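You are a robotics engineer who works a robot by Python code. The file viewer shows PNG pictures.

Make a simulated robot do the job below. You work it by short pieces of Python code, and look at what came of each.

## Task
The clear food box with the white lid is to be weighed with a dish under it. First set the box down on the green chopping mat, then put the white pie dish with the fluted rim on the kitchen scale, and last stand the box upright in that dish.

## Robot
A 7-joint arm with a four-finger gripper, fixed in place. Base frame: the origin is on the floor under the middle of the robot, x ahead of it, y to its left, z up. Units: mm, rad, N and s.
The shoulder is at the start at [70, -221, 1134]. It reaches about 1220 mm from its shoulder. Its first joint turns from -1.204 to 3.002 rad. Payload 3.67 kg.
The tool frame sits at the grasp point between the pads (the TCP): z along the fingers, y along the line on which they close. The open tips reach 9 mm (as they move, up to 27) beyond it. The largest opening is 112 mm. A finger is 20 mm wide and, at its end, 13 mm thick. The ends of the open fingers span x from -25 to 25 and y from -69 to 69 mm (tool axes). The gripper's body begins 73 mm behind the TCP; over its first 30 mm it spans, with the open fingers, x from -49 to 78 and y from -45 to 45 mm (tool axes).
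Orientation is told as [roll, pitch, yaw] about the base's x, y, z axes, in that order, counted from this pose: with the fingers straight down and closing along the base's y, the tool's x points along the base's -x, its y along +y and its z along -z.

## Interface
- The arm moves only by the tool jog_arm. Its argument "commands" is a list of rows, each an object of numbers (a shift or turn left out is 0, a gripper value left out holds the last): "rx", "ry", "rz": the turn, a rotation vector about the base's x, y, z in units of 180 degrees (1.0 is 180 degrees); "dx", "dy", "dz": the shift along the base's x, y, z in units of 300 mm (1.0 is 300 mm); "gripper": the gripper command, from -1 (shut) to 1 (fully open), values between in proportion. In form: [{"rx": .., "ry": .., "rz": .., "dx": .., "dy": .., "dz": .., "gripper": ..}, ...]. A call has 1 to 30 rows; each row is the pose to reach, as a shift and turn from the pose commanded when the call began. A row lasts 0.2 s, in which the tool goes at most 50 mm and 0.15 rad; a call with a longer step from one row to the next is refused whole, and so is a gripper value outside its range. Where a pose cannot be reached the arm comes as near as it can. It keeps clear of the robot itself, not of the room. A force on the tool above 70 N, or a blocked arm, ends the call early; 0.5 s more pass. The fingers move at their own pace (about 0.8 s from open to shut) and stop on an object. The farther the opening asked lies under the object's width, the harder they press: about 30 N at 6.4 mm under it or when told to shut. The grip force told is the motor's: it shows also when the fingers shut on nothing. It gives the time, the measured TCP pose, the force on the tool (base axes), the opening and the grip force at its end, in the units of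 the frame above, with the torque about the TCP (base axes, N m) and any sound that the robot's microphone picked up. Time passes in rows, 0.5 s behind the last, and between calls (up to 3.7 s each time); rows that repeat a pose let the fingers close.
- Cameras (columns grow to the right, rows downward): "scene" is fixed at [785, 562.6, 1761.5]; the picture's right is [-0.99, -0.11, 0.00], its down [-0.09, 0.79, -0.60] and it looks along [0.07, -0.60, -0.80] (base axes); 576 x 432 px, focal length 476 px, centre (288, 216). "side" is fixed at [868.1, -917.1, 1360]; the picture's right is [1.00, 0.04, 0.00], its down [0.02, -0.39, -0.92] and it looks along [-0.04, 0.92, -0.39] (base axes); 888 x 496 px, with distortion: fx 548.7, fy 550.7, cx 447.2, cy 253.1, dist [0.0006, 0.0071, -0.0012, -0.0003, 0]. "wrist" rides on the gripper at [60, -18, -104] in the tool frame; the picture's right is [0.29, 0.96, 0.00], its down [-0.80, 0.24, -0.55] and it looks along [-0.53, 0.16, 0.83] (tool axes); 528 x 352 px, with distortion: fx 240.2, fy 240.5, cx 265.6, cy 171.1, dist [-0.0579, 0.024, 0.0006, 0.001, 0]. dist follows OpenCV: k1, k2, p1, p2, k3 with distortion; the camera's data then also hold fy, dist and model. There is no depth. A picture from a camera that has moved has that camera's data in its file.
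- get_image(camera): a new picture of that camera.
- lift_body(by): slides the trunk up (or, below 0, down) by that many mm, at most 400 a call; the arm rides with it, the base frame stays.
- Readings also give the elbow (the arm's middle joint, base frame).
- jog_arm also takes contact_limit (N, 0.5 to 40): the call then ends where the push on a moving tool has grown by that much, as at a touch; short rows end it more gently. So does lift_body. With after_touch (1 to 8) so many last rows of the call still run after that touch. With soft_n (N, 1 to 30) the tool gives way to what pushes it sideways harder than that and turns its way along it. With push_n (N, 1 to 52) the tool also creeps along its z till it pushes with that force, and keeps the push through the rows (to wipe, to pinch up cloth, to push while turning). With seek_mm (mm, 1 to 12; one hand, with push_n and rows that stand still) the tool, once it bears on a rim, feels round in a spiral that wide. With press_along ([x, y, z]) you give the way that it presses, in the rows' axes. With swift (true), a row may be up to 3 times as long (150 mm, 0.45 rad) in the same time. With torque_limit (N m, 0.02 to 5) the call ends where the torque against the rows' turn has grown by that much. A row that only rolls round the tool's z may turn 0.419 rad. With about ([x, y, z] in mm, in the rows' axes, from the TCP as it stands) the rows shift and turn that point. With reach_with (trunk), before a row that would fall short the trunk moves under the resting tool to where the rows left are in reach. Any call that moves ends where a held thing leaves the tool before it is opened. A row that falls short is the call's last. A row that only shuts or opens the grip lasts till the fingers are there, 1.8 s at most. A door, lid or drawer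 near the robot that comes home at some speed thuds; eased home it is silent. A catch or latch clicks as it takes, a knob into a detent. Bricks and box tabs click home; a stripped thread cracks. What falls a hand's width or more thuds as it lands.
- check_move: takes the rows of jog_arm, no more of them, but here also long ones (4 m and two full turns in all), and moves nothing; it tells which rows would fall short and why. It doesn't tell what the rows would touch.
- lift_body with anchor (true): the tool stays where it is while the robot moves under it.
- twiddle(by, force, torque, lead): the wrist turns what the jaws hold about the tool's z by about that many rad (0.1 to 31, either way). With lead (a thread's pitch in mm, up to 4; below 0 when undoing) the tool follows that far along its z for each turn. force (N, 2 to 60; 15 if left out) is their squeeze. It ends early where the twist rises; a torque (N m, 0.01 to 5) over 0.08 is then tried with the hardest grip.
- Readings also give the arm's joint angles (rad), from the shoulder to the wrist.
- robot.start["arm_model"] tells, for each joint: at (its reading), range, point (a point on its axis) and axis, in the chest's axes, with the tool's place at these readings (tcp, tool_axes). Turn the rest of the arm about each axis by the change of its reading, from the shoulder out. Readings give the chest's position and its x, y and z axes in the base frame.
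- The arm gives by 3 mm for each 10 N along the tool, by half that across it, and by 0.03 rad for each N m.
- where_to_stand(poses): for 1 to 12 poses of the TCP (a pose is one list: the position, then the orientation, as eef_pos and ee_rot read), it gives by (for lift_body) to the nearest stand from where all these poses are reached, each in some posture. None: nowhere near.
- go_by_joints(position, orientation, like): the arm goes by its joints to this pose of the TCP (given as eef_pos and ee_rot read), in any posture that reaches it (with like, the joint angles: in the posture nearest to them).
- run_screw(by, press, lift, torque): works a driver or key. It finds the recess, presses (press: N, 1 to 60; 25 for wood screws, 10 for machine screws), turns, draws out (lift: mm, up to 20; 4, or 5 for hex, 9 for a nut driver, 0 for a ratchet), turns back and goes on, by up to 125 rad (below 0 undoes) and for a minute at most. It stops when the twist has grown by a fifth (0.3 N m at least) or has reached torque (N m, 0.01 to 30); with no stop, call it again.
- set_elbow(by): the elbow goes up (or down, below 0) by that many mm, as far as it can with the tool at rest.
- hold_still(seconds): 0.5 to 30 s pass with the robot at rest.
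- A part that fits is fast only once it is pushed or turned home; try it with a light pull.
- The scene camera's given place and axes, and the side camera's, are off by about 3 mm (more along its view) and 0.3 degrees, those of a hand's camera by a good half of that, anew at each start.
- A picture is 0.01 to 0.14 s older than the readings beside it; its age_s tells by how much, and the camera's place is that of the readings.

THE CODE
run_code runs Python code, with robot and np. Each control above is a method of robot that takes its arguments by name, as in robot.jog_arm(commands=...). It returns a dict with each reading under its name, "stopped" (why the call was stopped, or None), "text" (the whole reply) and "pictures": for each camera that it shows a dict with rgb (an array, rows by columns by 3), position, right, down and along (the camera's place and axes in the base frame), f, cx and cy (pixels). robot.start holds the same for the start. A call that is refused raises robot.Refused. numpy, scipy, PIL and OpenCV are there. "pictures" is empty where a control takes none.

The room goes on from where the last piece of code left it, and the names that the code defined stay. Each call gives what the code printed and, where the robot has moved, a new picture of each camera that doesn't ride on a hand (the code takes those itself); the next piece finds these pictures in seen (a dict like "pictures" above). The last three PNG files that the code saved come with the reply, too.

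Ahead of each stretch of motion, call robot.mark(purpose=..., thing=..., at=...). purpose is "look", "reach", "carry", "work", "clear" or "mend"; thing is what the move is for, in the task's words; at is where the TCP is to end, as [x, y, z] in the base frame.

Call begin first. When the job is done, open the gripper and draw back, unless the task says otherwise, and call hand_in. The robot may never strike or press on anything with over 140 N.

Request:
begin()

```text
The code runs in /workdir/runs/start0.
clock: 0.0
eef_pos: [638.0, -364.0, 1225.1]
ee_rot: [0.0, 0.001, 0.0]
ft_force: [-0.3, -0.2, 0.3]
torque: [-0.01, -0.01, -0.02]
gripper_width: 111.8
gripper_force: 0.1
joint angles: [2.936, 0.028, -0.258, 1.845, 0.028, -1.093, -0.271]
elbow: [213.0, -245.7, 1635.9]
trunk travel left (down, up): [-582.0, 258.0]
chest position: [1.7, -1.0, 1134.3]
chest axes: [[1.0, 0.0, -0.0001], [0.0, 1.0, 0.0003], [0.0001, -0.0003, 1.0]]
at 0 s; pictures: scene, side
```

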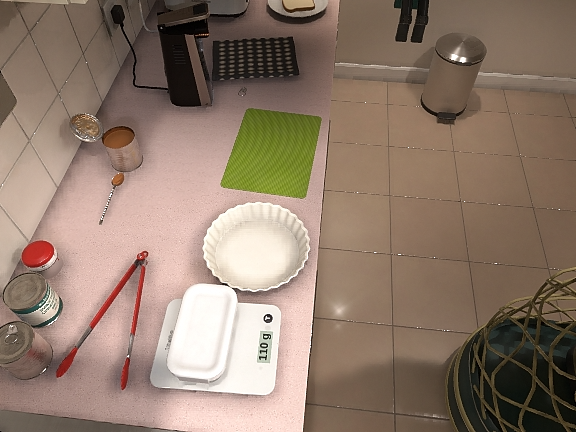

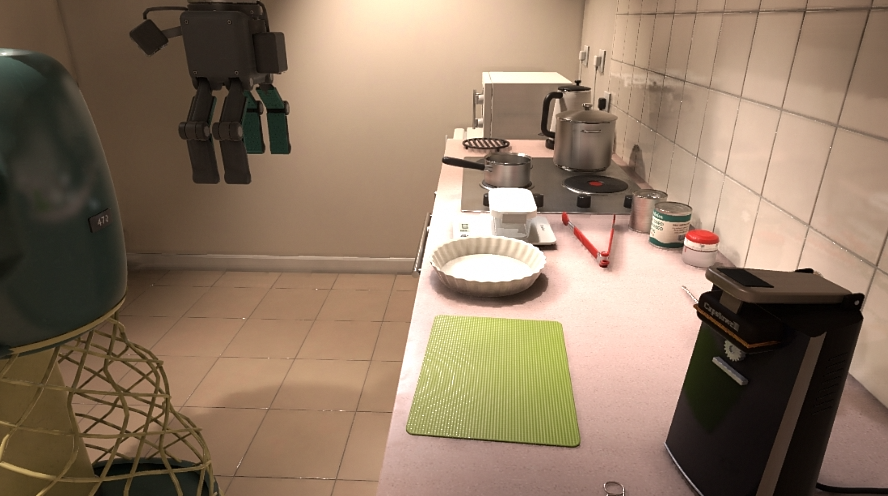

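```python
import cv2, json
from PIL import Image
S=robot.start
print(S.keys())
print({k:v for k,v in S.items() if k not in ('pictures','text')})
for c,p in S['pictures'].items():
    print(c,{k:v for k,v in p.items() if k!='rgb'})
def crop(p,x0,y0,x1,y1,s,name):
    im=p['rgb'][y0:y1,x0:x1]
    im=cv2.resize(im,None,fx=s,fy=s,interpolation=cv2.INTER_CUBIC)
    Image.fromarray(im).save(name)
sc=S['pictures']['scene']; sd=S['pictures']['side']
crop(sc,130,180,330,410,5,'a.png')
crop(sd,410,170,590,320,6,'b.png')
w=robot.get_image(camera='wrist')
print(w['text'])
pw=w['pictures']['wrist']; print({k:v for k,v in pw.items() if k!='rgb'})
crop(pw,0,0,528,352,2,'c.png')
```

```text
dict_keys(['stopped', 'text', 'clock', 'eef_pos', 'ee_rot', 'ft_force', 'torque', 'gripper_width', 'gripper_force', 'joint angles', 'elbow', 'trunk travel left (down, up)', 'chest position', 'chest axes', 'pictures', 'arm_model'])
{'stopped': None, 'clock': 0.0, 'eef_pos': [638.0, -364.0, 1225.1], 'ee_rot': [0.0, 0.001, 0.0], 'ft_force': [-0.3, -0.2, 0.3], 'torque': [-0.01, -0.01, -0.02], 'gripper_width': 111.8, 'gripper_force': 0.1, 'joint angles': [2.936, 0.028, -0.258, 1.845, 0.028, -1.093, -0.271], 'elbow': [213.0, -245.7, 1635.9], 'trunk travel left (down, up)': [-582.0, 258.0], 'chest position': [1.7, -1.0, 1134.3], 'chest axes': [[1.0, 0.0, -0.0001], [0.0, 1.0, 0.0003], [0.0001, -0.0003, 1.0]], 'arm_model': {'at': [2.93634, 0.0288, -0.25813, 1.84394, 0.02793, -1.09188, -0.2714], 'range': [[-1.15192, 2.96706], [-0.40143, 2.56563], [-2.56563, 2.56563], [0.03491, 2.51327], [-2.86234, 2.86234], [-2.00713, 2.00713], [-3.00197, 3.00197]], 'point': [[69.9, -135.8, 0.1], [69.9, -221.1, 0.2], [101.6, -225.5, 152.8], [210.3, -245.2, 501.6], [358.1, -285.3, 463.3], [637.2, -363.0, 313.0], [637.3, -363.0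, 258.0]], 'axis': [[0.0, -1.0, 0.0003], [0.979, -0.0001, -0.2037], [0.2037, -0.0284, 0.9786], [0.2555, 0.9665, -0.0251], [0.8551, -0.238, -0.4606], [-0.268, -0.9634, 0.0003], [0.0002, -0.0004, -1.0]], 'slides': [False, False, False, False, False, False, False], 'tcp': [637.3, -363.1, 91.5], 'tool_axes': [[-1.0, -0.0001, -0.0002], [-0.0001, 1.0, -0.0004], [0.0002, -0.0004, -1.0]]}}
scene {'position': array([ 785. ,  562.6, 1761.5]), 'right': array([-0.9941, -0.1081,  0.    ]), 'down': array([-0.0863,  0.794 , -0.6018]), 'along': array([ 0.065 , -0.5982, -0.7987]), 'f': 476.5, 'cx': 288.0, 'cy': 216.0, 'age_s': 0.046}
wrist {'position': array([ 577.9, -381.5, 1327.7]), 'right': array([-2.877e-01,  9.577e-01,  7.000e-04]), 'down': array([0.7976, 0.2391, 0.5537]), 'along': array([ 0.5302,  0.1599, -0.8327]), 'f': 240.2, 'cx': 265.6, 'cy': 171.1, 'fy': 240.5, 'dist': array([-0.0579,  0.024 ,  0.0006,  0.001 ,  0.    ]), 'model': 'radial', 'age_s': 0.018}
side {'position': array([ 868.1, -917.1, 1360. ]), 'right': array([0.9992, 0.0402, 0.    ]), 'down': array([ 0.0158, -0.3936, -0.9191]), 'along': array([-0.037 ,  0.9184, -0.3939]), 'f': 548.7, 'cx': 447.2, 'cy': 253.1, 'fy': 550.7, 'dist': array([ 0.0006,  0.0071, -0.0012, -0.0003,  0.    ]), 'model': 'radial', 'age_s': 0.028}
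taken
{'position': array([ 577.9, -381.5, 1327.7]), 'right': array([-2.877e-01,  9.577e-01,  7.000e-04]), 'down': array([0.7976, 0.2391, 0.5537]), 'along': array([ 0.5302,  0.1599, -0.8327]), 'f': 240.2, 'cx': 265.6, 'cy': 171.1, 'fy': 240.5, 'dist': array([-0.0579,  0.024 ,  0.0006,  0.001 ,  0.    ]), 'model': 'radial', 'age_s': 0.018}
at 0 s; pictures: a.png, b.png, c.png
```

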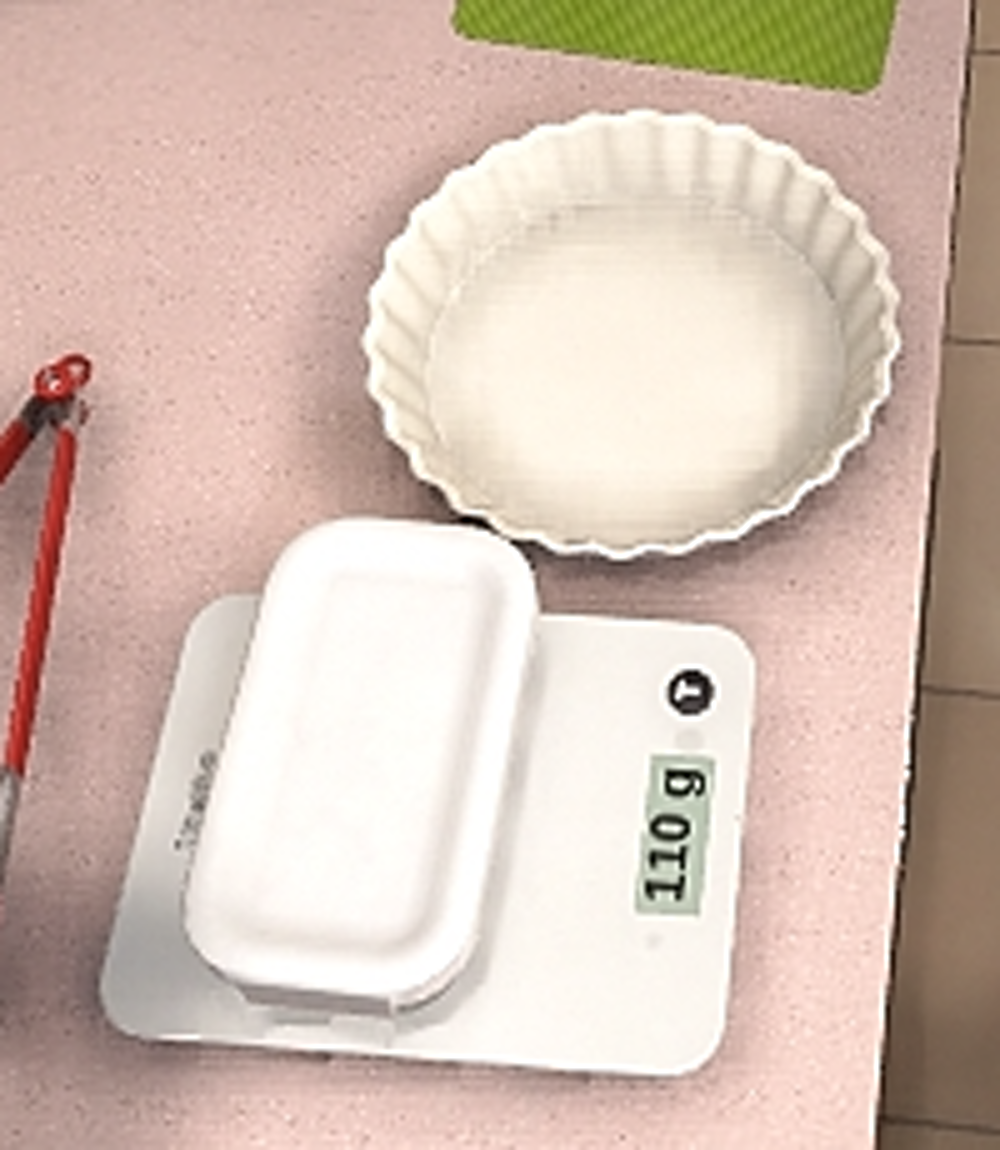

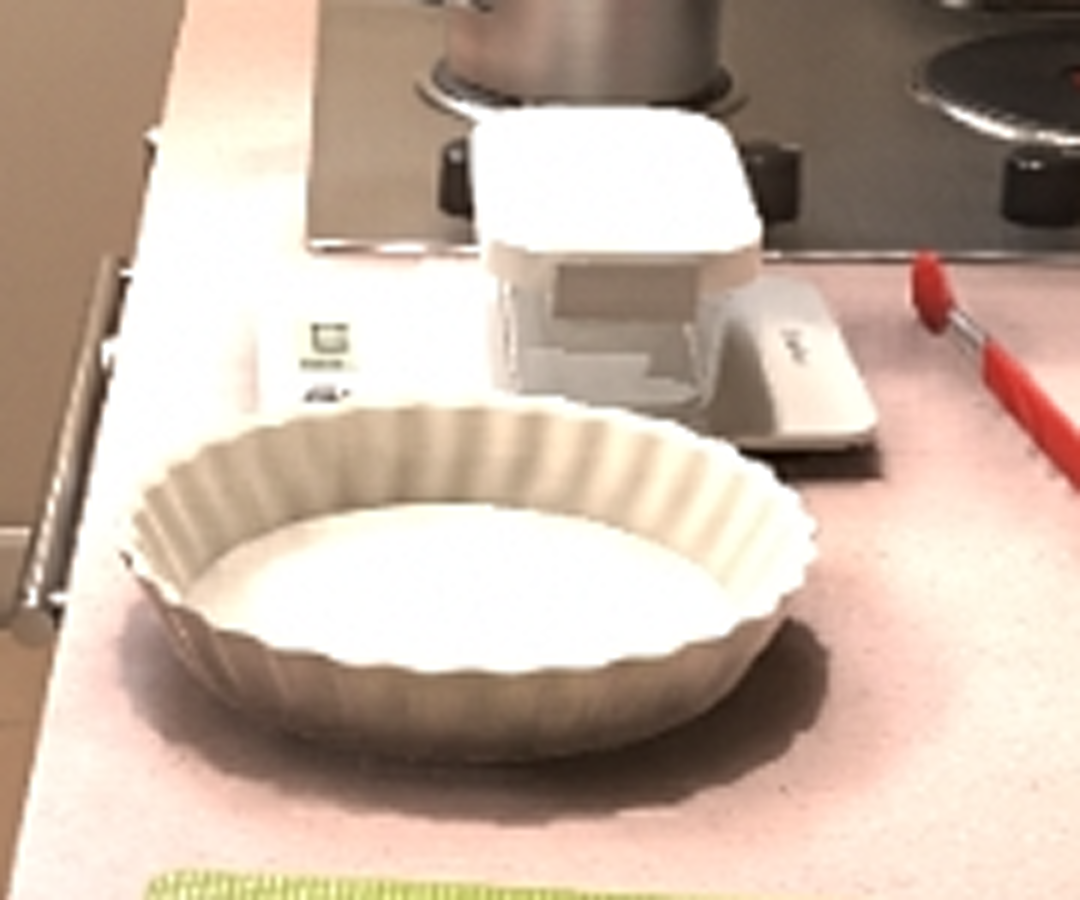

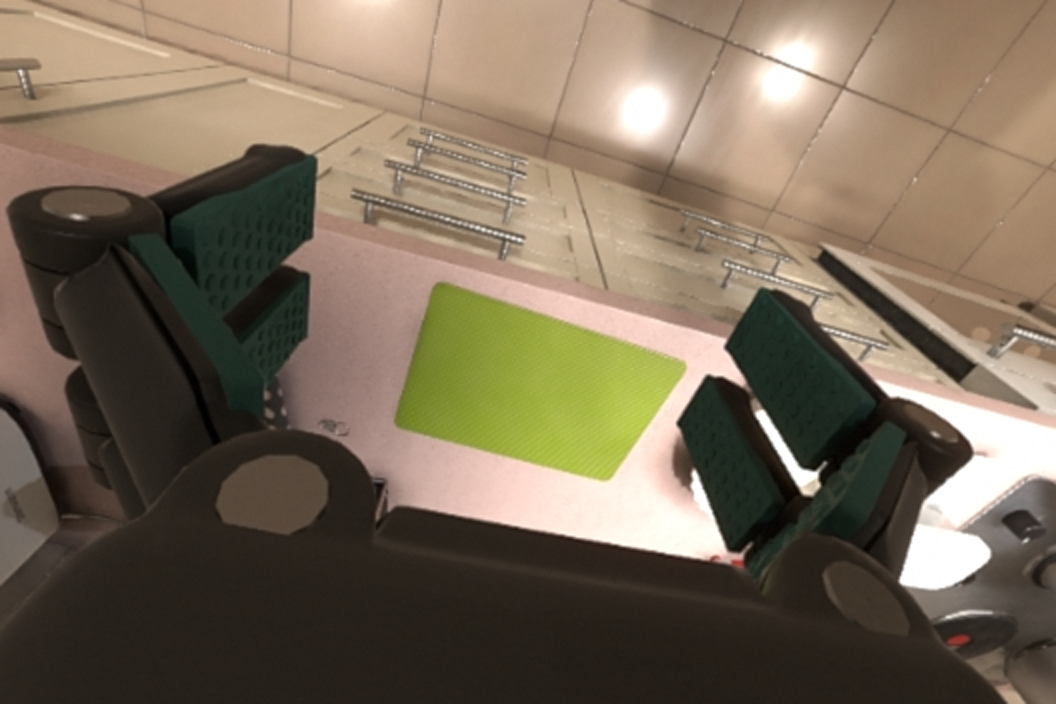

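```python
def K(p): return np.array([[p['f'],0,p['cx']],[0,p.get('fy',p['f']),p['cy']],[0,0,1.]])
def Rm(p): return np.array([p['right'],p['down'],p['along']])
def ray(p,u,v):
    d=np.array(p.get('dist',np.zeros(5)),float)
    x=cv2.undistortPoints(np.array([[[u,v]]],float),K(p),d)[0,0]
    r=Rm(p).T@np.array([x[0],x[1],1]); return np.array(p['position'],float), r/np.linalg.norm(r)
def onz(p,u,v,z):
    o,r=ray(p,u,v); return o+r*(z-o[2])/r[2]
def proj(p,X):
    X=np.atleast_2d(np.array(X,float)); c=(X-p['position'])@Rm(p).T
    d=np.array(p.get('dist',np.zeros(5)),float)
    uv,_=cv2.projectPoints(c,np.zeros(3),np.zeros(3),K(p),d); return uv[:,0]
def tri(*obs):
    A=np.zeros((3,3));b=np.zeros(3);rs=[]
    for p,u,v in obs:
        o,r=ray(p,u,v);M=np.eye(3)-np.outer(r,r);A+=M;b+=M@o;rs.append((o,M))
    X=np.linalg.solve(A,b);return X.round(1),[round(float(np.linalg.norm(M@(X-o))),1) for o,M in rs]
np.set_printoptions(suppress=True,precision=1)
def matq(p):
    im=p['rgb'].astype(int)
    m=((im[...,1]-im[...,2]>45)&(im[...,1]>im[...,0]-5)).astype(np.uint8)
    m=cv2.morphologyEx(m,cv2.MORPH_CLOSE,np.ones((3,3),np.uint8))
    cs,_=cv2.findContours(m,cv2.RETR_EXTERNAL,cv2.CHAIN_APPROX_NONE)
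    c=max(cs,key=cv2.contourArea)[:,0].astype(float)
    return c
for z in (850,860,870,880,890,900,910):
    out=[]
    for p in (sc,sd,pw):
        c=matq(p); P=np.array([onz(p,u,v,z)[:2] for u,v in c],np.float32)
        r=cv2.minAreaRect(P); out.append(np.array([*r[0],*r[1],r[2]]))
    print(z,*out)
```

```text
850 [ 922.2 -337.5  303.8  219.    86.2] [ 913.6 -187.9  318.8  231.3   86.1] [ 960.9 -262.5  323.1  233.    85.8]
860 [ 920.7 -327.6  300.4  216.6   86.2] [ 912.7 -202.2  312.5  226.8   86.1] [ 952.9 -265.   316.3  228.1   85.8]
870 [ 919.2 -317.8  297.1  214.2   86.2] [ 911.8 -216.5  306.3  222.2   86.1] [ 944.9 -267.5  309.5  223.2   85.8]
880 [ 917.7 -307.9  293.8  211.8   86.2] [ 910.9 -230.8  300.   217.7   86.1] [ 936.8 -270.   302.8  218.4   85.8]
890 [ 916.2 -298.   290.4  209.4   86.2] [ 910.  -245.1  293.8  213.2   86.1] [ 928.8 -272.5  296.   213.5   85.8]
900 [ 914.7 -288.1  287.1  207.    86.2] [ 909.2 -259.4  287.5  208.6   86.1] [ 920.8 -275.   289.2  208.6   85.8]
910 [ 913.2 -278.3  283.8  204.6   86.2] [ 908.3 -273.7  281.3  204.1   86.1] [ 912.8 -277.4  282.5  203.7   85.8]
at 0 s; pictures: none, as the robot has not moved
```

```python
A=lambda x,y:(130+(x+.5)/5-.5,180+(y+.5)/5-.5)
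B=lambda x,y:(410+(x+.5)/6-.5,170+(y+.5)/6-.5)
def circ(P):
    P=np.array(P)[:,:2];M=np.c_[2*P,np.ones(len(P))];s=np.linalg.lstsq(M,(P**2).sum(1),rcond=None)[0]
    r=np.sqrt(s[2]+s[0]**2+s[1]**2);return np.array([s[0],s[1],r,np.std(np.linalg.norm(P-s[:2],axis=1))])
rimA=[(640,112),(735,127),(815,170),(880,245),(898,335),(880,410),(830,480),(750,535),(620,557),(520,540),(450,502),(385,415),(365,345),(385,255),(450,175),(545,127)]
rimB=[(125,555),(135,500),(200,450),(300,413),(440,398),(560,400),(670,422),(770,468),(815,535),(790,585),(700,640),(600,665),(490,672),(380,665),(260,640),(180,605)]
for z in (930,940,945,950,955,960):
    print(z,circ([onz(sc,*A(*q),z) for q in rimA]),circ([onz(sd,*B(*q),z) for q in rimB]))
lidA=[(345,518),(290,545),(262,600),(188,900),(195,950),(240,982),(400,997),(450,975),(475,930),(537,600),(525,555),(480,527)]
lidB=[(530,108),(480,120),(472,140),(480,225),(495,245),(540,252),(720,253),(755,240),(760,225),(730,135),(710,117),(670,110)]
for z in (970,980,985,990,995,1000):
    o=[]
    for p,F,L in ((sc,A,lidA),(sd,B,lidB)):
        r=cv2.minAreaRect(np.array([onz(p,*F(*q),z)[:2] for q in L],np.float32));o.append(np.array([*r[0],*r[1],r[2]]))
    print(z,*o)
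print('button',tri((sc,*A(690,692)),(sd,*B(326,396))))
print('scale corner',tri((sc,*A(200,610)),(sd,*B(872,430))),tri((sc,*A(108,1020)),(sd,*B(805,283))))
for z in (925,930):
  print([onz(sc,*A(*q),z) for q in [(230,596),(188,630),(100,990),(140,1038),(670,1075),(722,1040),(757,665),(720,626),(690,692),(675,835)]])
```

```text
930 [911.1  19.  111.4   0.9] [908.2  72.3 111.9   2.3]
940 [909.6  25.5 110.    0.9] [907.3  49.2 109.3   2.3]
945 [908.8  28.8 109.4   0.9] [906.8  37.7 108.    2.3]
950 [908.   32.  108.7   0.9] [906.3  26.2 106.7   2.2]
955 [907.3  35.3 108.    0.9] [905.9  14.7 105.4   2.2]
960 [906.5  38.6 107.4   0.9] [905.4   3.2 104.1   2.2]
970 [971.1 231.8 100.6 175.9   0.9] [968.2 318.5 184.2 104.7  89.8]
980 [968.7 236.   99.3 173.7   0.9] [965.6 286.8 179.4 102.   89.8]
985 [967.6 238.1  98.7 172.5   0.9] [964.3 270.9 177.1 100.7  89.8]
990 [966.4 240.2  98.1 171.4   0.9] [963.1 255.1 174.7  99.3  89.8]
995 [965.2 242.3  97.4 170.3   0.9] [961.8 239.3 172.4  98.   89.8]
1000 [964.  244.3  96.8 169.2   0.9] [960.5 223.4 170.   96.6  89.8]
button (array([862.3, 182.8, 929.9]), [2.6, 2.6])
scale corner (array([1055.2,  168.3,  926.4]), [2.8, 2.8]) (array([1048.8,  324.5,  925.4]), [1.0, 1.0])
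[array([1048.5,  160. ,  925. ]), array([1060.9,  175.9,  925. ]), array([1055.7,  314.4,  925. ]), array([1037.2,  329.1,  925. ]), array([853.2, 321.6, 925. ]), array([837., 308., 925.]), array([841.4, 166.8, 925. ]), array([857.5, 152.1, 925. ]), array([865.3, 180.6, 925. ]), array([863.3, 236.8, 925. ])]
[array([1046.9,  162.4,  930. ]), array([1059.3,  178.3,  930. ]), array([1054. ,  315.9,  930. ]), array([1035.7,  330.5,  930. ]), array([852.8, 323.1, 930. ]), array([836.7, 309.5, 930. ]), array([841.1, 169.2, 930. ]), array([857.1, 154.6, 930. ]), array([864.9, 182.8, 930. ]), array([862.8, 238.8, 930. ])]
at 0 s; pictures: none, as the robot has not moved
```

```python
from scipy.spatial.transform import Rotation as Ro, Slerp
R0=np.diag([-1.,1,-1])
def E(r): return Ro.from_euler('xyz',r)
def ori(tx=0,ty=0,yaw=90): # tx: fingers point to +y ; ty: fingers point to +x
    return Ro.from_euler('y',-ty,degrees=True)*Ro.from_euler('x',tx,degrees=True)*Ro.from_euler('z',yaw,degrees=True)
cmd={'p':np.array(S['eef_pos']),'R':E(S['ee_rot'])}
def row(p,R,g=None):
    d=(np.array(p)-cmd['p'])/300; r=(R*cmd['R'].inv()).as_rotvec()/np.pi
    o=dict(dx=float(d[0]),dy=float(d[1]),dz=float(d[2]),rx=float(r[0]),ry=float(r[1]),rz=float(r[2]))
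    if g is not None:o['gripper']=float(g)
    return o
for t in (0,10,15,20,25):
    R=ori(t)
    print(t,(R.as_matrix()@R0)[:,2]*100)
    print(robot.check_move(commands=[row([964,205,1080],R),row([964,242,980],R),row([968,242,1070],R)])['text'])
```

```text
0 [   0.    0. -100.]
would fall short: row 1, 2, 3 (row 1: the arm would meet the robot's body; short by 11.0 mm and 0.035 rad; no clear posture reaches the last pose from here; it does with the tool turned by [0.0, -0.524, 0.0] rad about the base axes; with reach_with the robot looks for a place from which the rows are in reach)
10 [  0.   17.4 -98.5]
would fall short: row 3 (row 3: joint 2 at its end (1 is at the shoulder); short by 11.0 mm and 0.0 rad; the last pose is in reach with the trunk moved by 50.0 mm; with reach_with the robot looks for a place from which the rows are in reach)
15 [  0.   25.9 -96.6]
every row is in reach
20 [  0.   34.2 -94. ]
every row is in reach
25 [  0.   42.3 -90.6]
every row is in reach
at 0 s; pictures: scene, side
```

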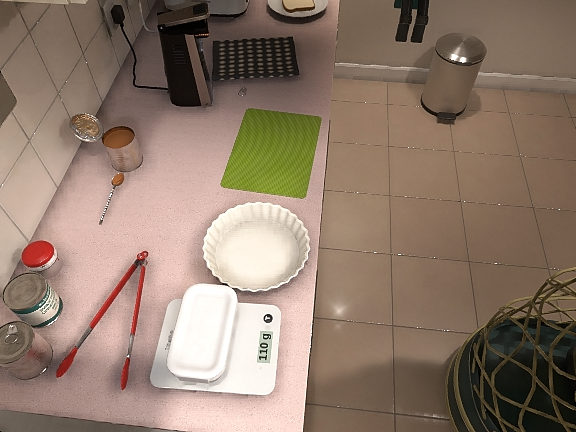

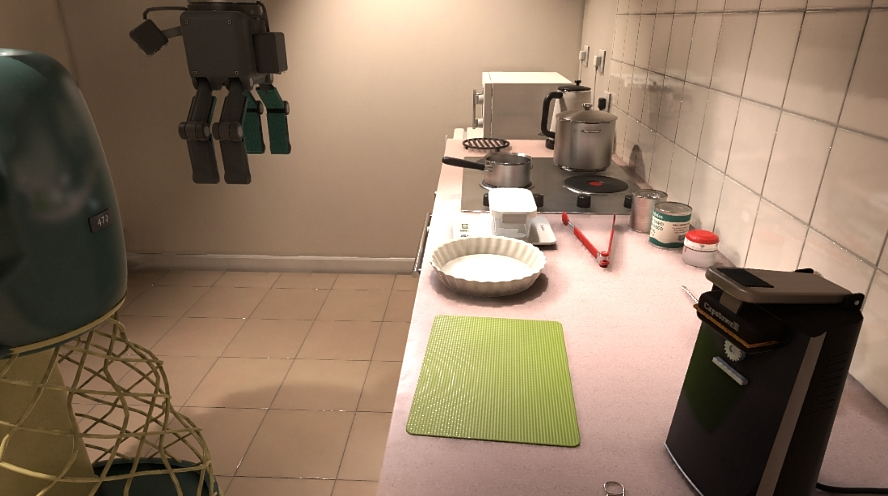

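```python
flA=[(428,380),(440,320),(480,258),(550,213),(640,198),(740,213),(805,260),(843,340),(835,410)]
flB=[(190,590),(230,548),(320,515),(450,502),(570,513),(670,545),(735,595)]
for z in (910,913,916,919):
    print(z,circ([onz(sc,*A(*q),z) for q in flA]),circ([onz(sd,*B(*q),z) for q in flB]))
print([ (np.linalg.norm(onz(sd,*B(*q),909)[:2]-[906.5,31])).round(1) for q in [(300,738),(400,755),(490,760),(600,752),(680,735)]])
print([ (np.linalg.norm(onz(sd,*B(*q),914)[:2]-[906.5,31])).round(1) for q in flB])
print([ (np.linalg.norm(onz(sc,*A(*q),914)[:2]-[908.3,31])).round(1) for q in flA])
Rb=ori(20);Rd=ori(0,25)
print(robot.check_move(commands=[row([964,215,1060],Rb),row([964,242,980],Rb),row([964,230,1060],Rb),row([911,-276,1050],Rb),row([911,-276,965],Rb),row([911,-276,1050],Rb),
  row([775,31,1010],Rd),row([805,31,940],Rd),row([805,31,1000],Rd),row([862,241,1000],Rd),row([862,241,960],Rd),row([835,241,1030],Rd)])['text'])
```

```text
910 [909.4  26.3  87.8   0.8] [906.   44.7  90.2   0.3]
913 [909.   28.2  87.5   0.8] [905.8  38.3  89.6   0.3]
916 [908.5  30.1  87.2   0.8] [905.5  31.9  89.    0.3]
919 [908.1  32.   86.9   0.8] [905.3  25.5  88.4   0.3]
[np.float64(90.2), np.float64(86.6), np.float64(86.0), np.float64(87.9), np.float64(91.7)]
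[np.float64(90.8), np.float64(93.3), np.float64(94.1), np.float64(94.1), np.float64(94.0), np.float64(92.1), np.float64(89.6)]
[np.float64(87.7), np.float64(88.1), np.float64(89.6), np.float64(89.8), np.float64(87.8), np.float64(90.1), np.float64(89.2), np.float64(87.7), np.float64(85.9)]
every row is in reach
at 0 s; pictures: scene, side
```

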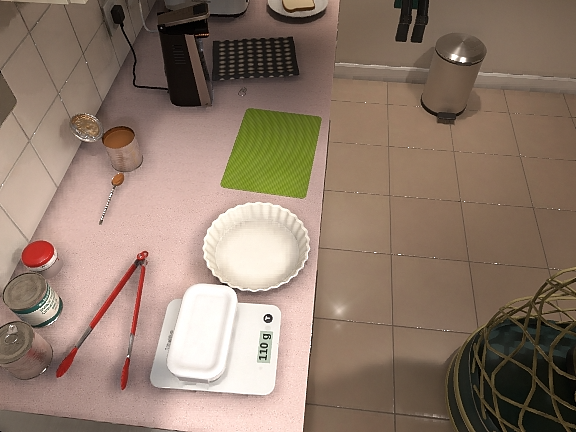

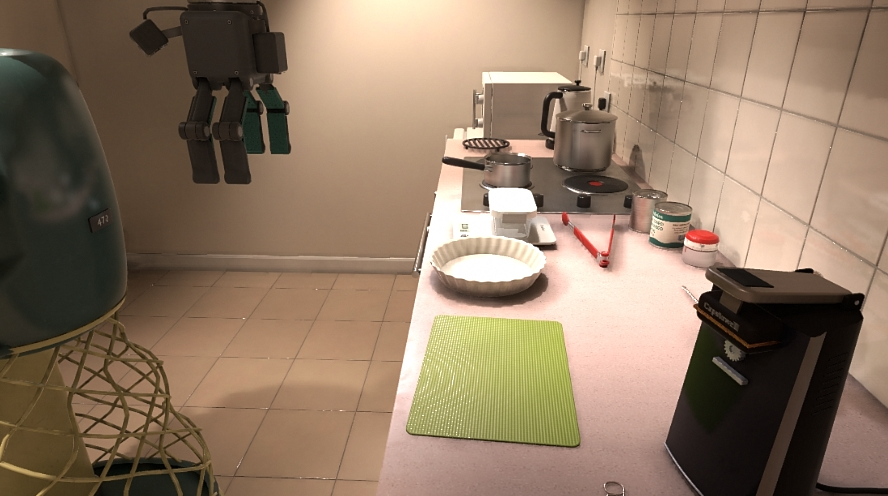

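```python
cmd['g']=1.0
def G(w): return w/56-1
def plan(pts,R=None,g=None,v=38,w=0.11,blend=40,rspan=(0,1),gspan=(0,1),ramp=3,nmin=2):
    P=[cmd['p'].copy()]+[np.array(q,float) for q in pts]
    D=[P[0]]
    for i in range(1,len(P)-1):
        a,b,c=P[i-1],P[i],P[i+1];la,lc=np.linalg.norm(b-a),np.linalg.norm(c-b)
        s=b+(a-b)/la*min(blend,la*.5);e=b+(c-b)/lc*min(blend,lc*.5)
        D+=[(1-t)**2*s+2*t*(1-t)*b+t*t*e for t in np.linspace(0,1,12)]
    D.append(P[-1]);D=np.array(D);L=np.r_[0,np.cumsum(np.linalg.norm(np.diff(D,axis=0),axis=1)+1e-9)]
    R=cmd['R'] if R is None else R; g=cmd['g'] if g is None else g
    rv=(R*cmd['R'].inv()).as_rotvec()
    for n in range(nmin,31):
        k=np.arange(n)+.5;sp=np.minimum(1,np.minimum(k,n-k)/ramp);s=np.cumsum(sp)/sp.sum()
        fr=np.clip((s-rspan[0])/(rspan[1]-rspan[0]),0,1)
        if np.diff(np.r_[0,s]).max()*L[-1]<=v and np.diff(np.r_[0,fr]).max()*np.linalg.norm(rv)<=w:break
    fg=np.clip((s-gspan[0])/(gspan[1]-gspan[0]),0,1)
    return [(np.array([np.interp(x*L[-1],L,D[:,j]) for j in range(3)]),Ro.from_rotvec(rv*f)*cmd['R'],cmd['g']+(g-cmd['g'])*h) for x,f,h in zip(s,fr,fg)]
def run(T,**kw):
    global last
    r=robot.jog_arm(commands=[row(*t) for t in T],**kw);last=r
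    if r['stopped']: cmd['p']=np.array(r['eef_pos']);cmd['R']=E(r['ee_rot'])
    else: cmd['p'],cmd['R']=T[-1][0].copy(),T[-1][1]
    cmd['g']=T[-1][2]
    print(r['text']);return r
def wrist(name='w.png',s=2):
    p=robot.get_image(camera='wrist')['pictures']['wrist'];crop(p,0,0,528,352,s,name);return p
Rb=Ro.from_euler('z',0.4,degrees=True)*ori(18)
T=plan([[940,150,1110],[963.5,226,1030]],Rb,v=42,blend=80,rspan=(0,.92))
print(len(T),robot.check_move(commands=[row(*t) for t in T])['text'])
robot.mark(purpose='reach',thing='clear food box with the white lid',at=[963.5,242,982])
run(T)
w1=wrist()
```

```text
21 every row is in reach
clock: 4.7
eef_pos: [963.5, 226.9, 1028.7]
ee_rot: [0.001, -0.311, 1.577]
ft_force: [-1.0, 0.4, 0.5]
torque: [-0.01, -0.01, 0.0]
gripper_width: 111.8
gripper_force: 0.0
joint angles: [1.963, -0.271, 0.508, 0.602, -0.089, -1.246, -1.134]
elbow: [543.6, -67.5, 1296.0]
joints allow a turn about the tool's z of: [2.269, -1.92]
trunk travel left (down, up): [-582.0, 258.0]
chest position: [1.8, -0.8, 1134.6]
chest axes: [[1.0, 0.0, -0.0003], [0.0, 1.0, 0.0001], [0.0003, -0.0001, 1.0]]
at 5 s; pictures: scene, side, w.png
```

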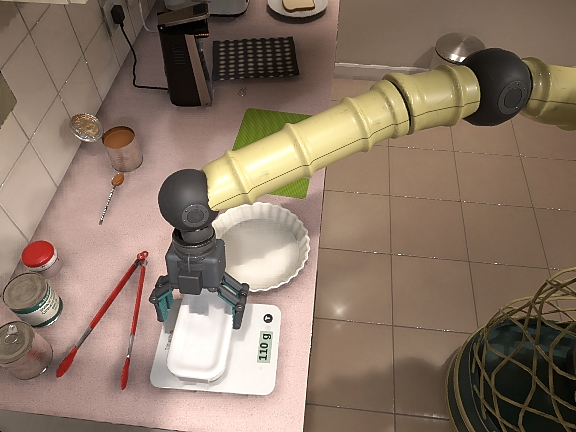

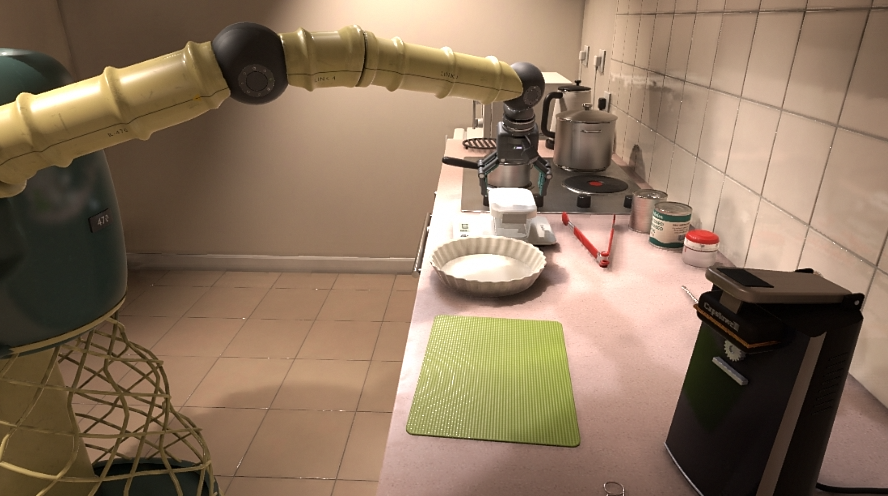

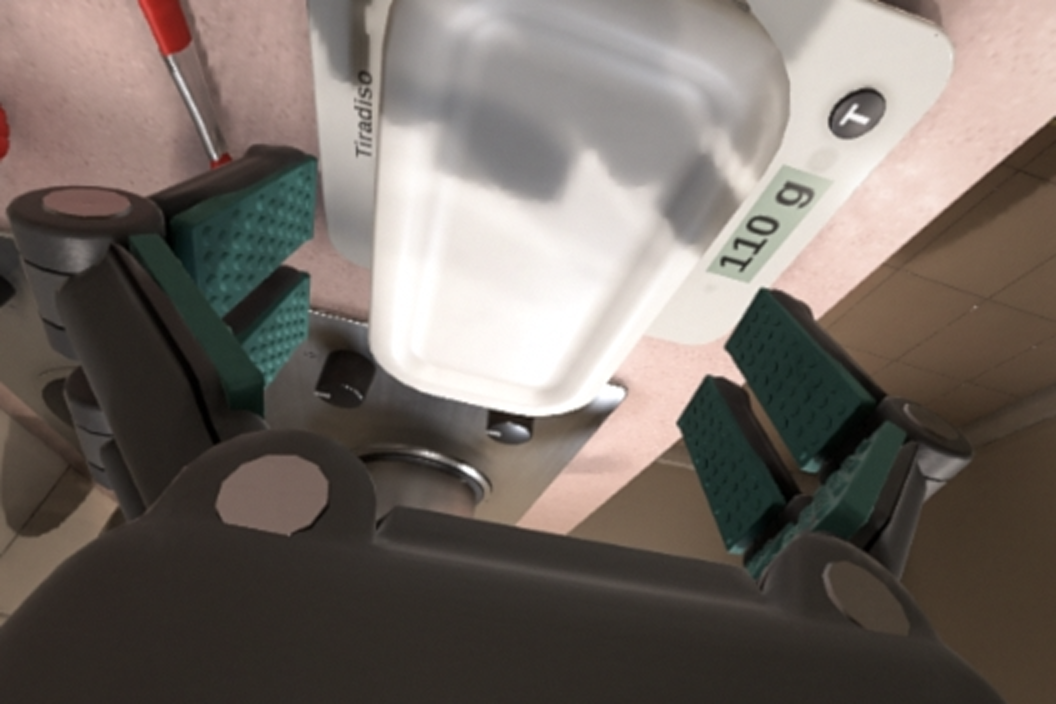

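```python
W=lambda x,y:((x+.5)/2-.5,(y+.5)/2-.5)
for z in (985,990,995):
    print(z,'L',[onz(w1,*W(*q),z)[:2] for q in [(385,40),(378,170),(370,320)]],'R',[onz(w1,*W(*q),z)[:2] for q in [(775,150),(700,262),(620,368)]],'far',[onz(w1,*W(*q),z)[:2] for q in [(450,399),(510,413)]])
print('button',tri((sc,*A(690,692)),(w1,*W(857,114))),tri((sd,*B(326,396)),(w1,*W(857,114))))
```

```text
985 L [array([1015.2,  190.9]), array([1015.1,  227.5]), array([1015.6,  299. ])] R [array([912.3, 185. ]), array([910. , 226.1]), array([909.8, 289.6])] far [array([975.1, 345.4]), array([944.3, 345.7])]
990 L [array([1013.8,  188.7]), array([1013.8,  223.9]), array([1014.2,  292.5])] R [array([915.1, 183.1]), array([912.9, 222.6]), array([912.7, 283.5])] far [array([975.4, 337. ]), array([945.8, 337.3])]
995 L [array([1012.5,  186.6]), array([1012.5,  220.3]), array([1012.9,  286. ])] R [array([917.9, 181.3]), array([915.8, 219. ]), array([915.6, 277.4])] far [array([975.7, 328.6]), array([947.4, 328.9])]
button (array([864.6, 183.9, 932.4]), [0.1, 0.1]) (array([860.5, 185.3, 928.1]), [1.0, 1.0])
at 5 s; pictures: none, as the robot has not moved
```

```python
T=plan([[963.7,242,979]],v=16,ramp=2)
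T+=[(T[-1][0],Rb,G(88))]
run(T)
w2=wrist()
```

```text
clock: 7.0
eef_pos: [963.5, 242.9, 979.0]
ee_rot: [0.001, -0.312, 1.576]
ft_force: [-0.2, -0.1, -0.2]
torque: [0.05, 0.0, 0.0]
gripper_width: 97.2
gripper_force: 24.9
joint angles: [1.899, -0.297, 0.494, 0.576, -0.096, -1.204, -1.133]
elbow: [544.8, -52.9, 1264.2]
joints allow a turn about the tool's z of: [2.094, -1.92]
trunk travel left (down, up): [-582.0, 258.0]
chest position: [1.7, -0.7, 1134.5]
chest axes: [[1.0, 0.0, -0.0002], [0.0, 1.0, 0.0001], [0.0002, -0.0001, 1.0]]
at 7 s; pictures: scene, side, w.png
```

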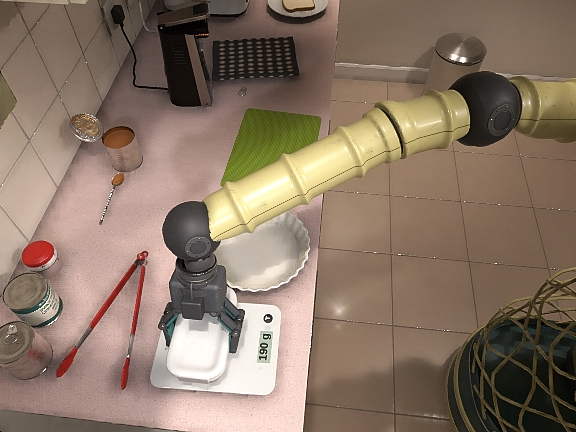

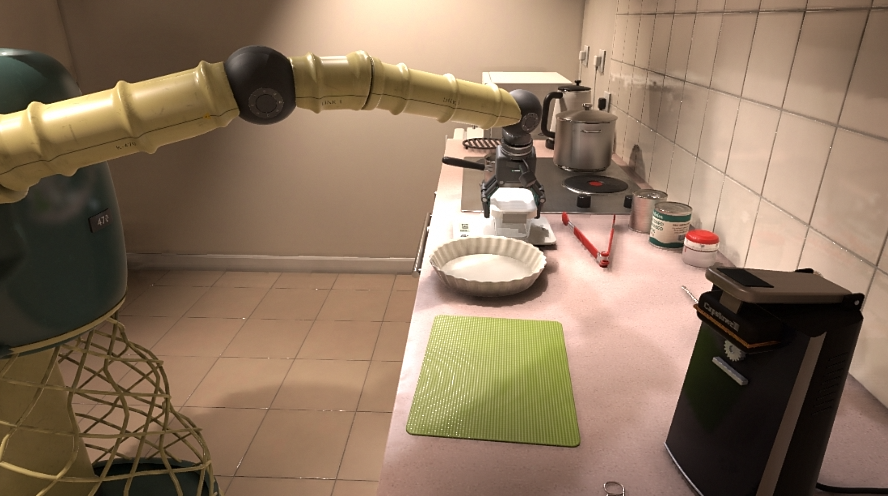

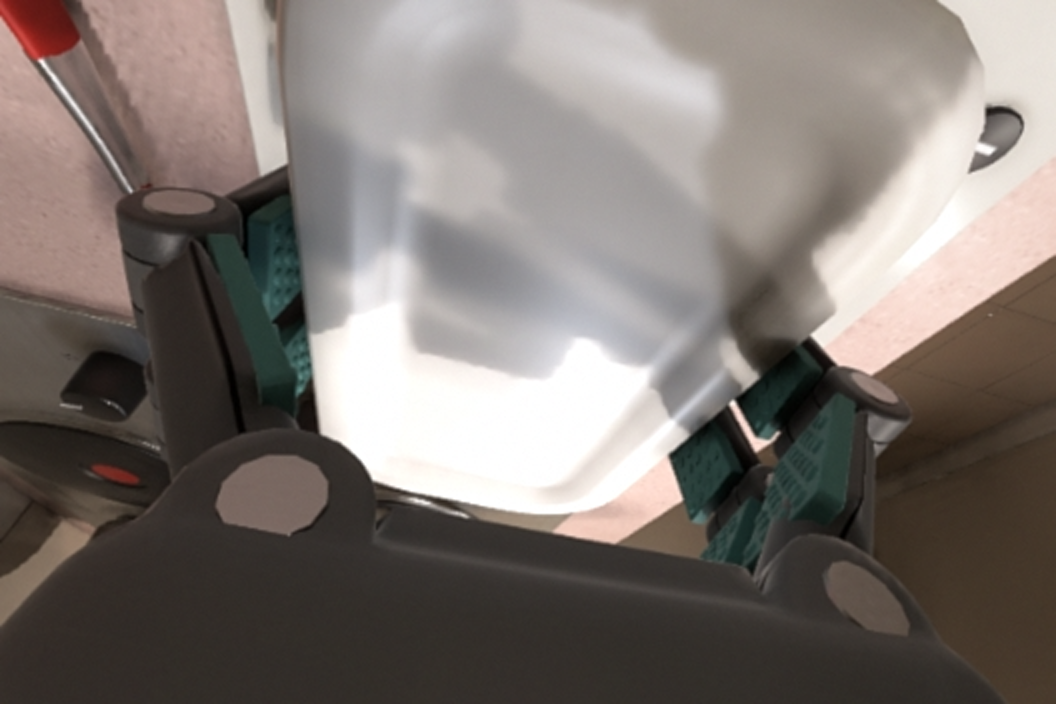

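```python
robot.mark(purpose='carry',thing='clear food box with the white lid',at=[911,-268,962])
T=plan([[962,236,1045],[911,-268,1035],[911,-268,971]],v=42,blend=50)
r=run(T)
if not r['stopped'] and r['gripper_width']>90:
    r=run([(np.array([911,-268,z]),Rb,cmd['g']) for z in (968,965,963,961,959,957)],contact_limit=3)
w3=wrist()
```

```text
clock: 11.8
eef_pos: [910.6, -266.8, 973.0]
ee_rot: [0.0, -0.315, 1.578]
ft_force: [-0.6, 0.0, -0.4]
torque: [0.0, 0.01, 0.02]
gripper_width: 97.2
gripper_force: 25.4
joint angles: [2.201, 0.389, 0.342, 1.267, -0.222, -1.021, -1.552]
elbow: [484.6, -404.4, 1396.1]
joints allow a turn about the tool's z of: [5.236, -1.745]
trunk travel left (down, up): [-582.0, 258.0]
chest position: [1.9, -1.2, 1134.2]
chest axes: [[1.0, 0.0, -0.0003], [0.0, 1.0, 0.0005], [0.0003, -0.0005, 1.0]]
clock: 13.4
eef_pos: [910.7, -267.6, 963.3]
ee_rot: [0.0, -0.314, 1.579]
ft_force: [1.2, -0.6, -1.5]
torque: [-0.02, 0.01, 0.02]
gripper_width: 97.2
gripper_force: 25.3
joint angles: [2.19, 0.387, 0.342, 1.267, -0.223, -1.012, -1.553]
elbow: [483.4, -407.4, 1388.2]
joints allow a turn about the tool's z of: [5.236, -1.745]
trunk travel left (down, up): [-582.0, 258.0]
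chest position: [1.9, -1.2, 1134.2]
chest axes: [[1.0, 0.0, -0.0004], [0.0, 1.0, 0.0005], [0.0004, -0.0005, 1.0]]
stopped in row 5: the force on the tool changed by as much as was asked; the commanded pose now lies on the row's line, as far along as the tool got
at 13 s; pictures: scene, side, w.png
```

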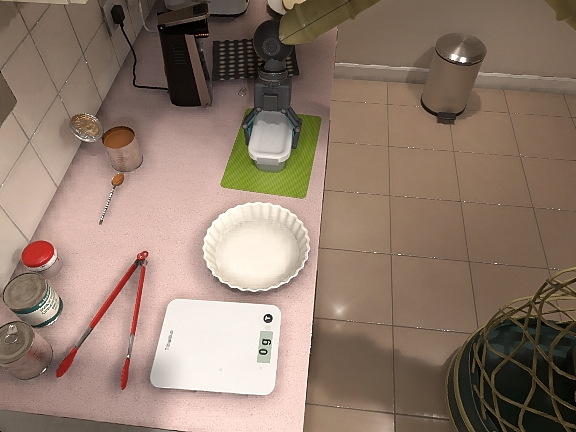

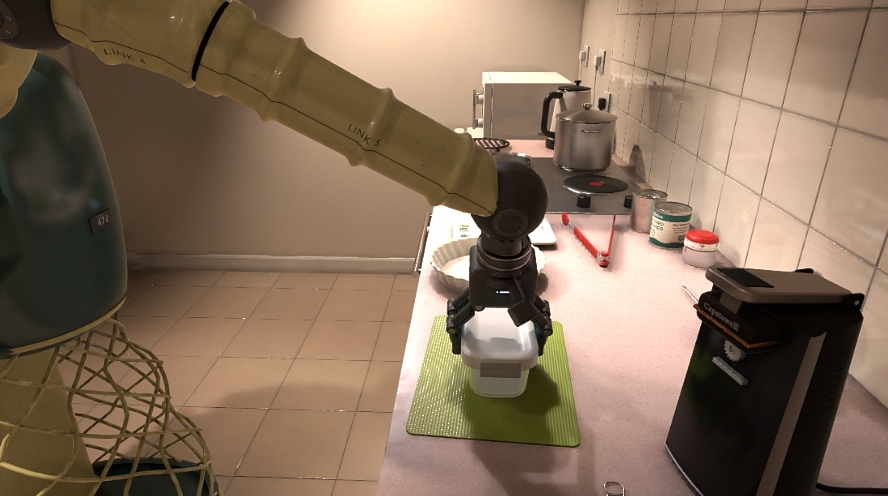

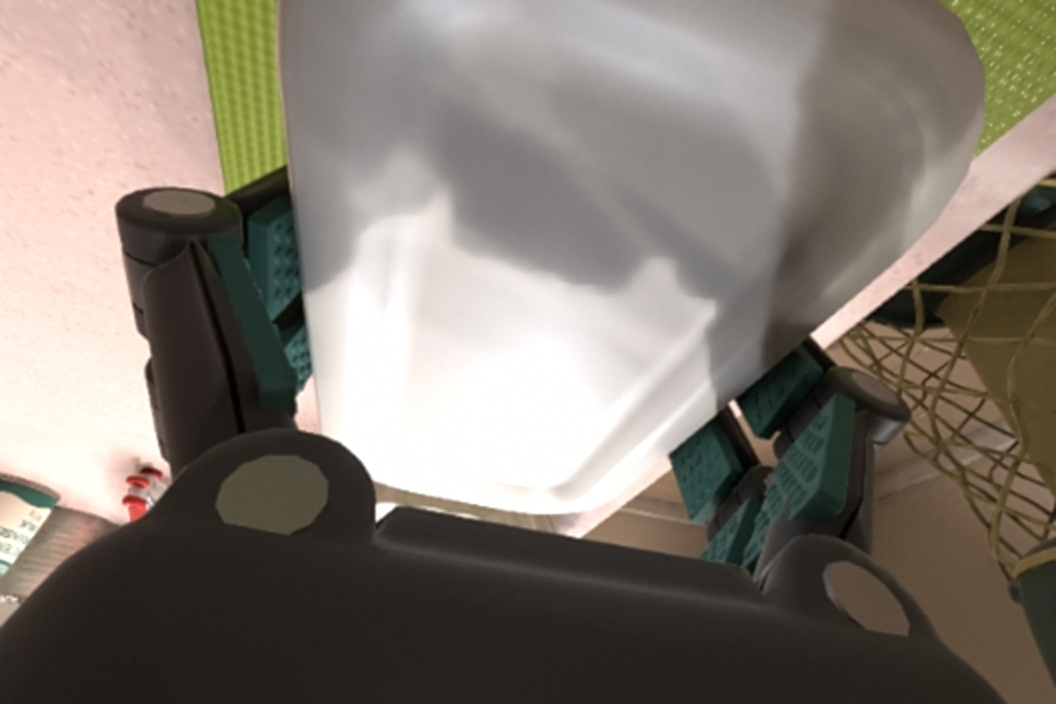

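```python
boxp=cmd['p'].copy()
robot.mark(purpose='clear',thing='clear food box with the white lid',at=[910.7,-275,1015])
T=[(cmd['p'].copy(),cmd['R'],1.0)]; cmd['g']=1.0
T+=plan([[910.7,-275,1015]],v=25,ramp=1.5)
run(T)
Rd=ori(0,27)
zd=(Rd.as_matrix()@R0)[:,2]
gp=np.array([801.5,31,948])
robot.mark(purpose='reach',thing='white pie dish with the fluted rim',at=list(gp))
T=plan([[895,-240,1050],[775,10,1035],gp-48*zd],Rd,G(28),v=42,blend=50,rspan=(.1,.9),gspan=(.2,.8))
run(T)
w4=wrist()
```

```text
clock: 15.1
eef_pos: [910.5, -274.6, 1014.3]
ee_rot: [0.0, -0.317, 1.577]
ft_force: [0.5, 0.1, -0.6]
torque: [0.02, 0.0, -0.01]
gripper_width: 112.1
gripper_force: 0.1
joint angles: [2.246, 0.393, 0.342, 1.253, -0.222, -1.079, -1.545]
elbow: [472.0, -407.4, 1410.2]
joints allow a turn about the tool's z of: [5.236, -1.745]
trunk travel left (down, up): [-582.0, 258.0]
chest position: [1.9, -1.2, 1134.2]
chest axes: [[1.0, 0.0, -0.0003], [0.0, 1.0, 0.0005], [0.0003, -0.0005, 1.0]]
clock: 19.4
eef_pos: [778.8, 31.9, 990.5]
ee_rot: [-0.471, -0.007, 1.567]
ft_force: [0.8, 0.1, 0.2]
torque: [-0.01, -0.01, 0.01]
gripper_width: 28.5
gripper_force: 0.0
joint angles: [2.524, -0.113, 0.419, 1.852, -0.974, -0.384, -0.33]
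elbow: [397.2, -146.4, 1530.6]
joints allow a turn about the tool's z of: [0.873, -2.793]
trunk travel left (down, up): [-582.0, 258.0]
chest position: [1.7, -0.8, 1134.1]
chest axes: [[1.0, 0.0001, -0.0002], [-0.0001, 1.0, 0.0002], [0.0002, -0.0002, 1.0]]
at 19 s; pictures: scene, side, w.png
```

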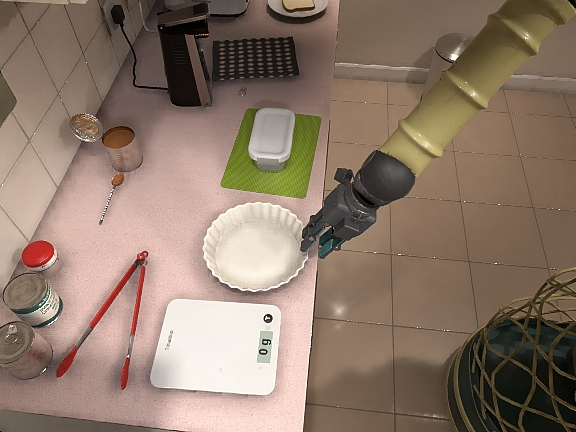

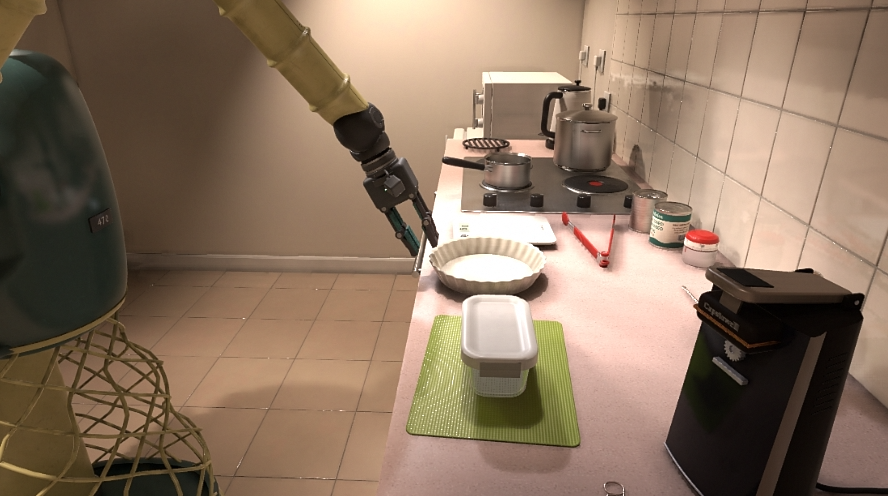

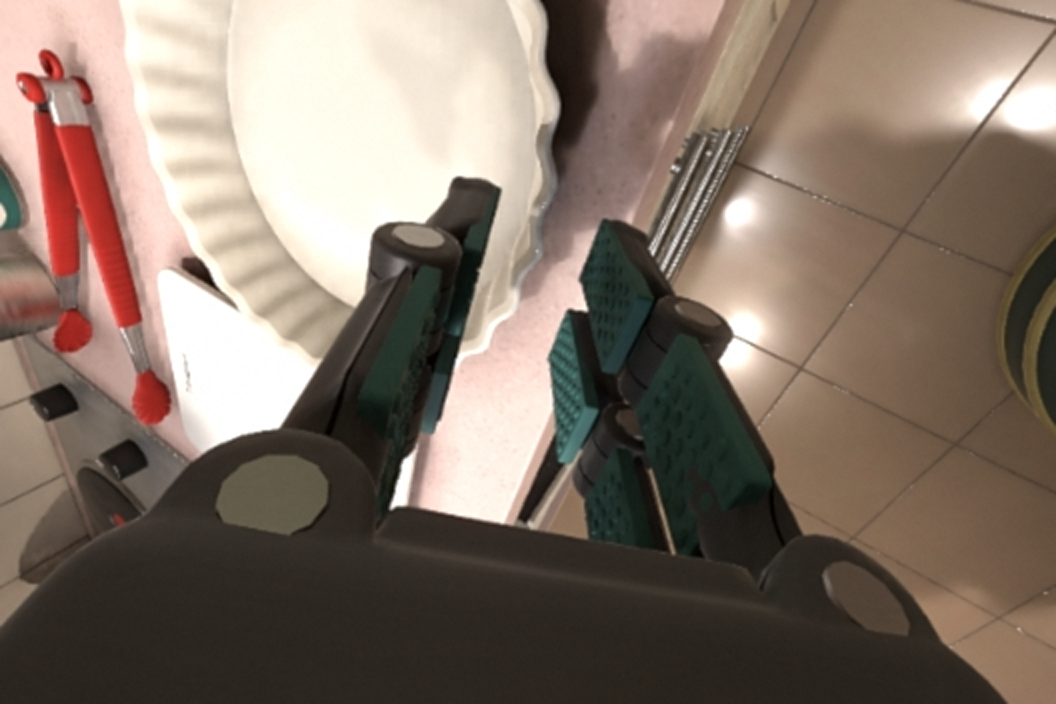

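```python
rimW=[(124,30),(135,100),(160,180),(195,250),(240,308),(300,350),(470,355),(490,340),(518,305),(525,275),(542,250),(543,215),(555,185),(553,140),(559,108),(547,60),(547,25)]
flW=[(233,10),(228,80),(245,170),(290,252),(345,302),(520,220),(534,150),(530,80),(510,10)]
for z in (942,945,948,951): print(z,circ([onz(w4,*W(*q),z) for q in rimW]))
for z in (910,913,916,919): print(z,circ([onz(w4,*W(*q),z) for q in flW]))
print(np.array([onz(w4,*W(*q),948) for q in rimW[6:]]))
# fingertip in tool frame
Rt=E(last['ee_rot']).as_matrix()@R0;pt=np.array(last['eef_pos'])
for q in [(603,220),(581,277),(568,311),(549,360),(655,298),(612,372)]:
    o,r_=ray(w4,*W(*q));o=Rt.T@(o-pt);r_=Rt.T@r_;print(q,o+r_*(14.25-o[1])/r_[1])
crop(seen['side'],360,150,570,410,4,'b.png')
crop(seen['scene'],130,180,350,410,4,'a.png')
```

```text
942 [914.8  33.9 114.6   1.7]
945 [911.4  32.7 112.2   1.6]
948 [908.   31.4 109.9   1.6]
951 [904.6  30.2 107.6   1.6]
910 [912.6  35.8  90.4   0.5]
913 [909.8  34.7  88.9   0.5]
916 [907.1  33.7  87.4   0.5]
919 [904.3  32.6  85.9   0.4]
[[811.6  85.2 948. ]
 [805.3  74.1 948. ]
 [798.8  54.8 948. ]
 [799.7  42.9 948. ]
 [796.7  31.9 948. ]
 [800.   21.  948. ]
 [799.3  10.7 948. ]
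 [804.3  -1.4 948. ]
 [805.4 -10.3 948. ]
 [813.2 -21.  948. ]
 [816.  -29.1 948. ]]
(603, 220) [21.1 14.2 27. ]
(581, 277) [ 3.  14.2 26.5]
(568, 311) [-8.8 14.2 26. ]
(549, 360) [-27.9  14.2  25.5]
(655, 298) [ 26.8  14.2 -29. ]
(612, 372) [  7.8  14.2 -26.3]
at 19 s; pictures: b.png, a.png
```

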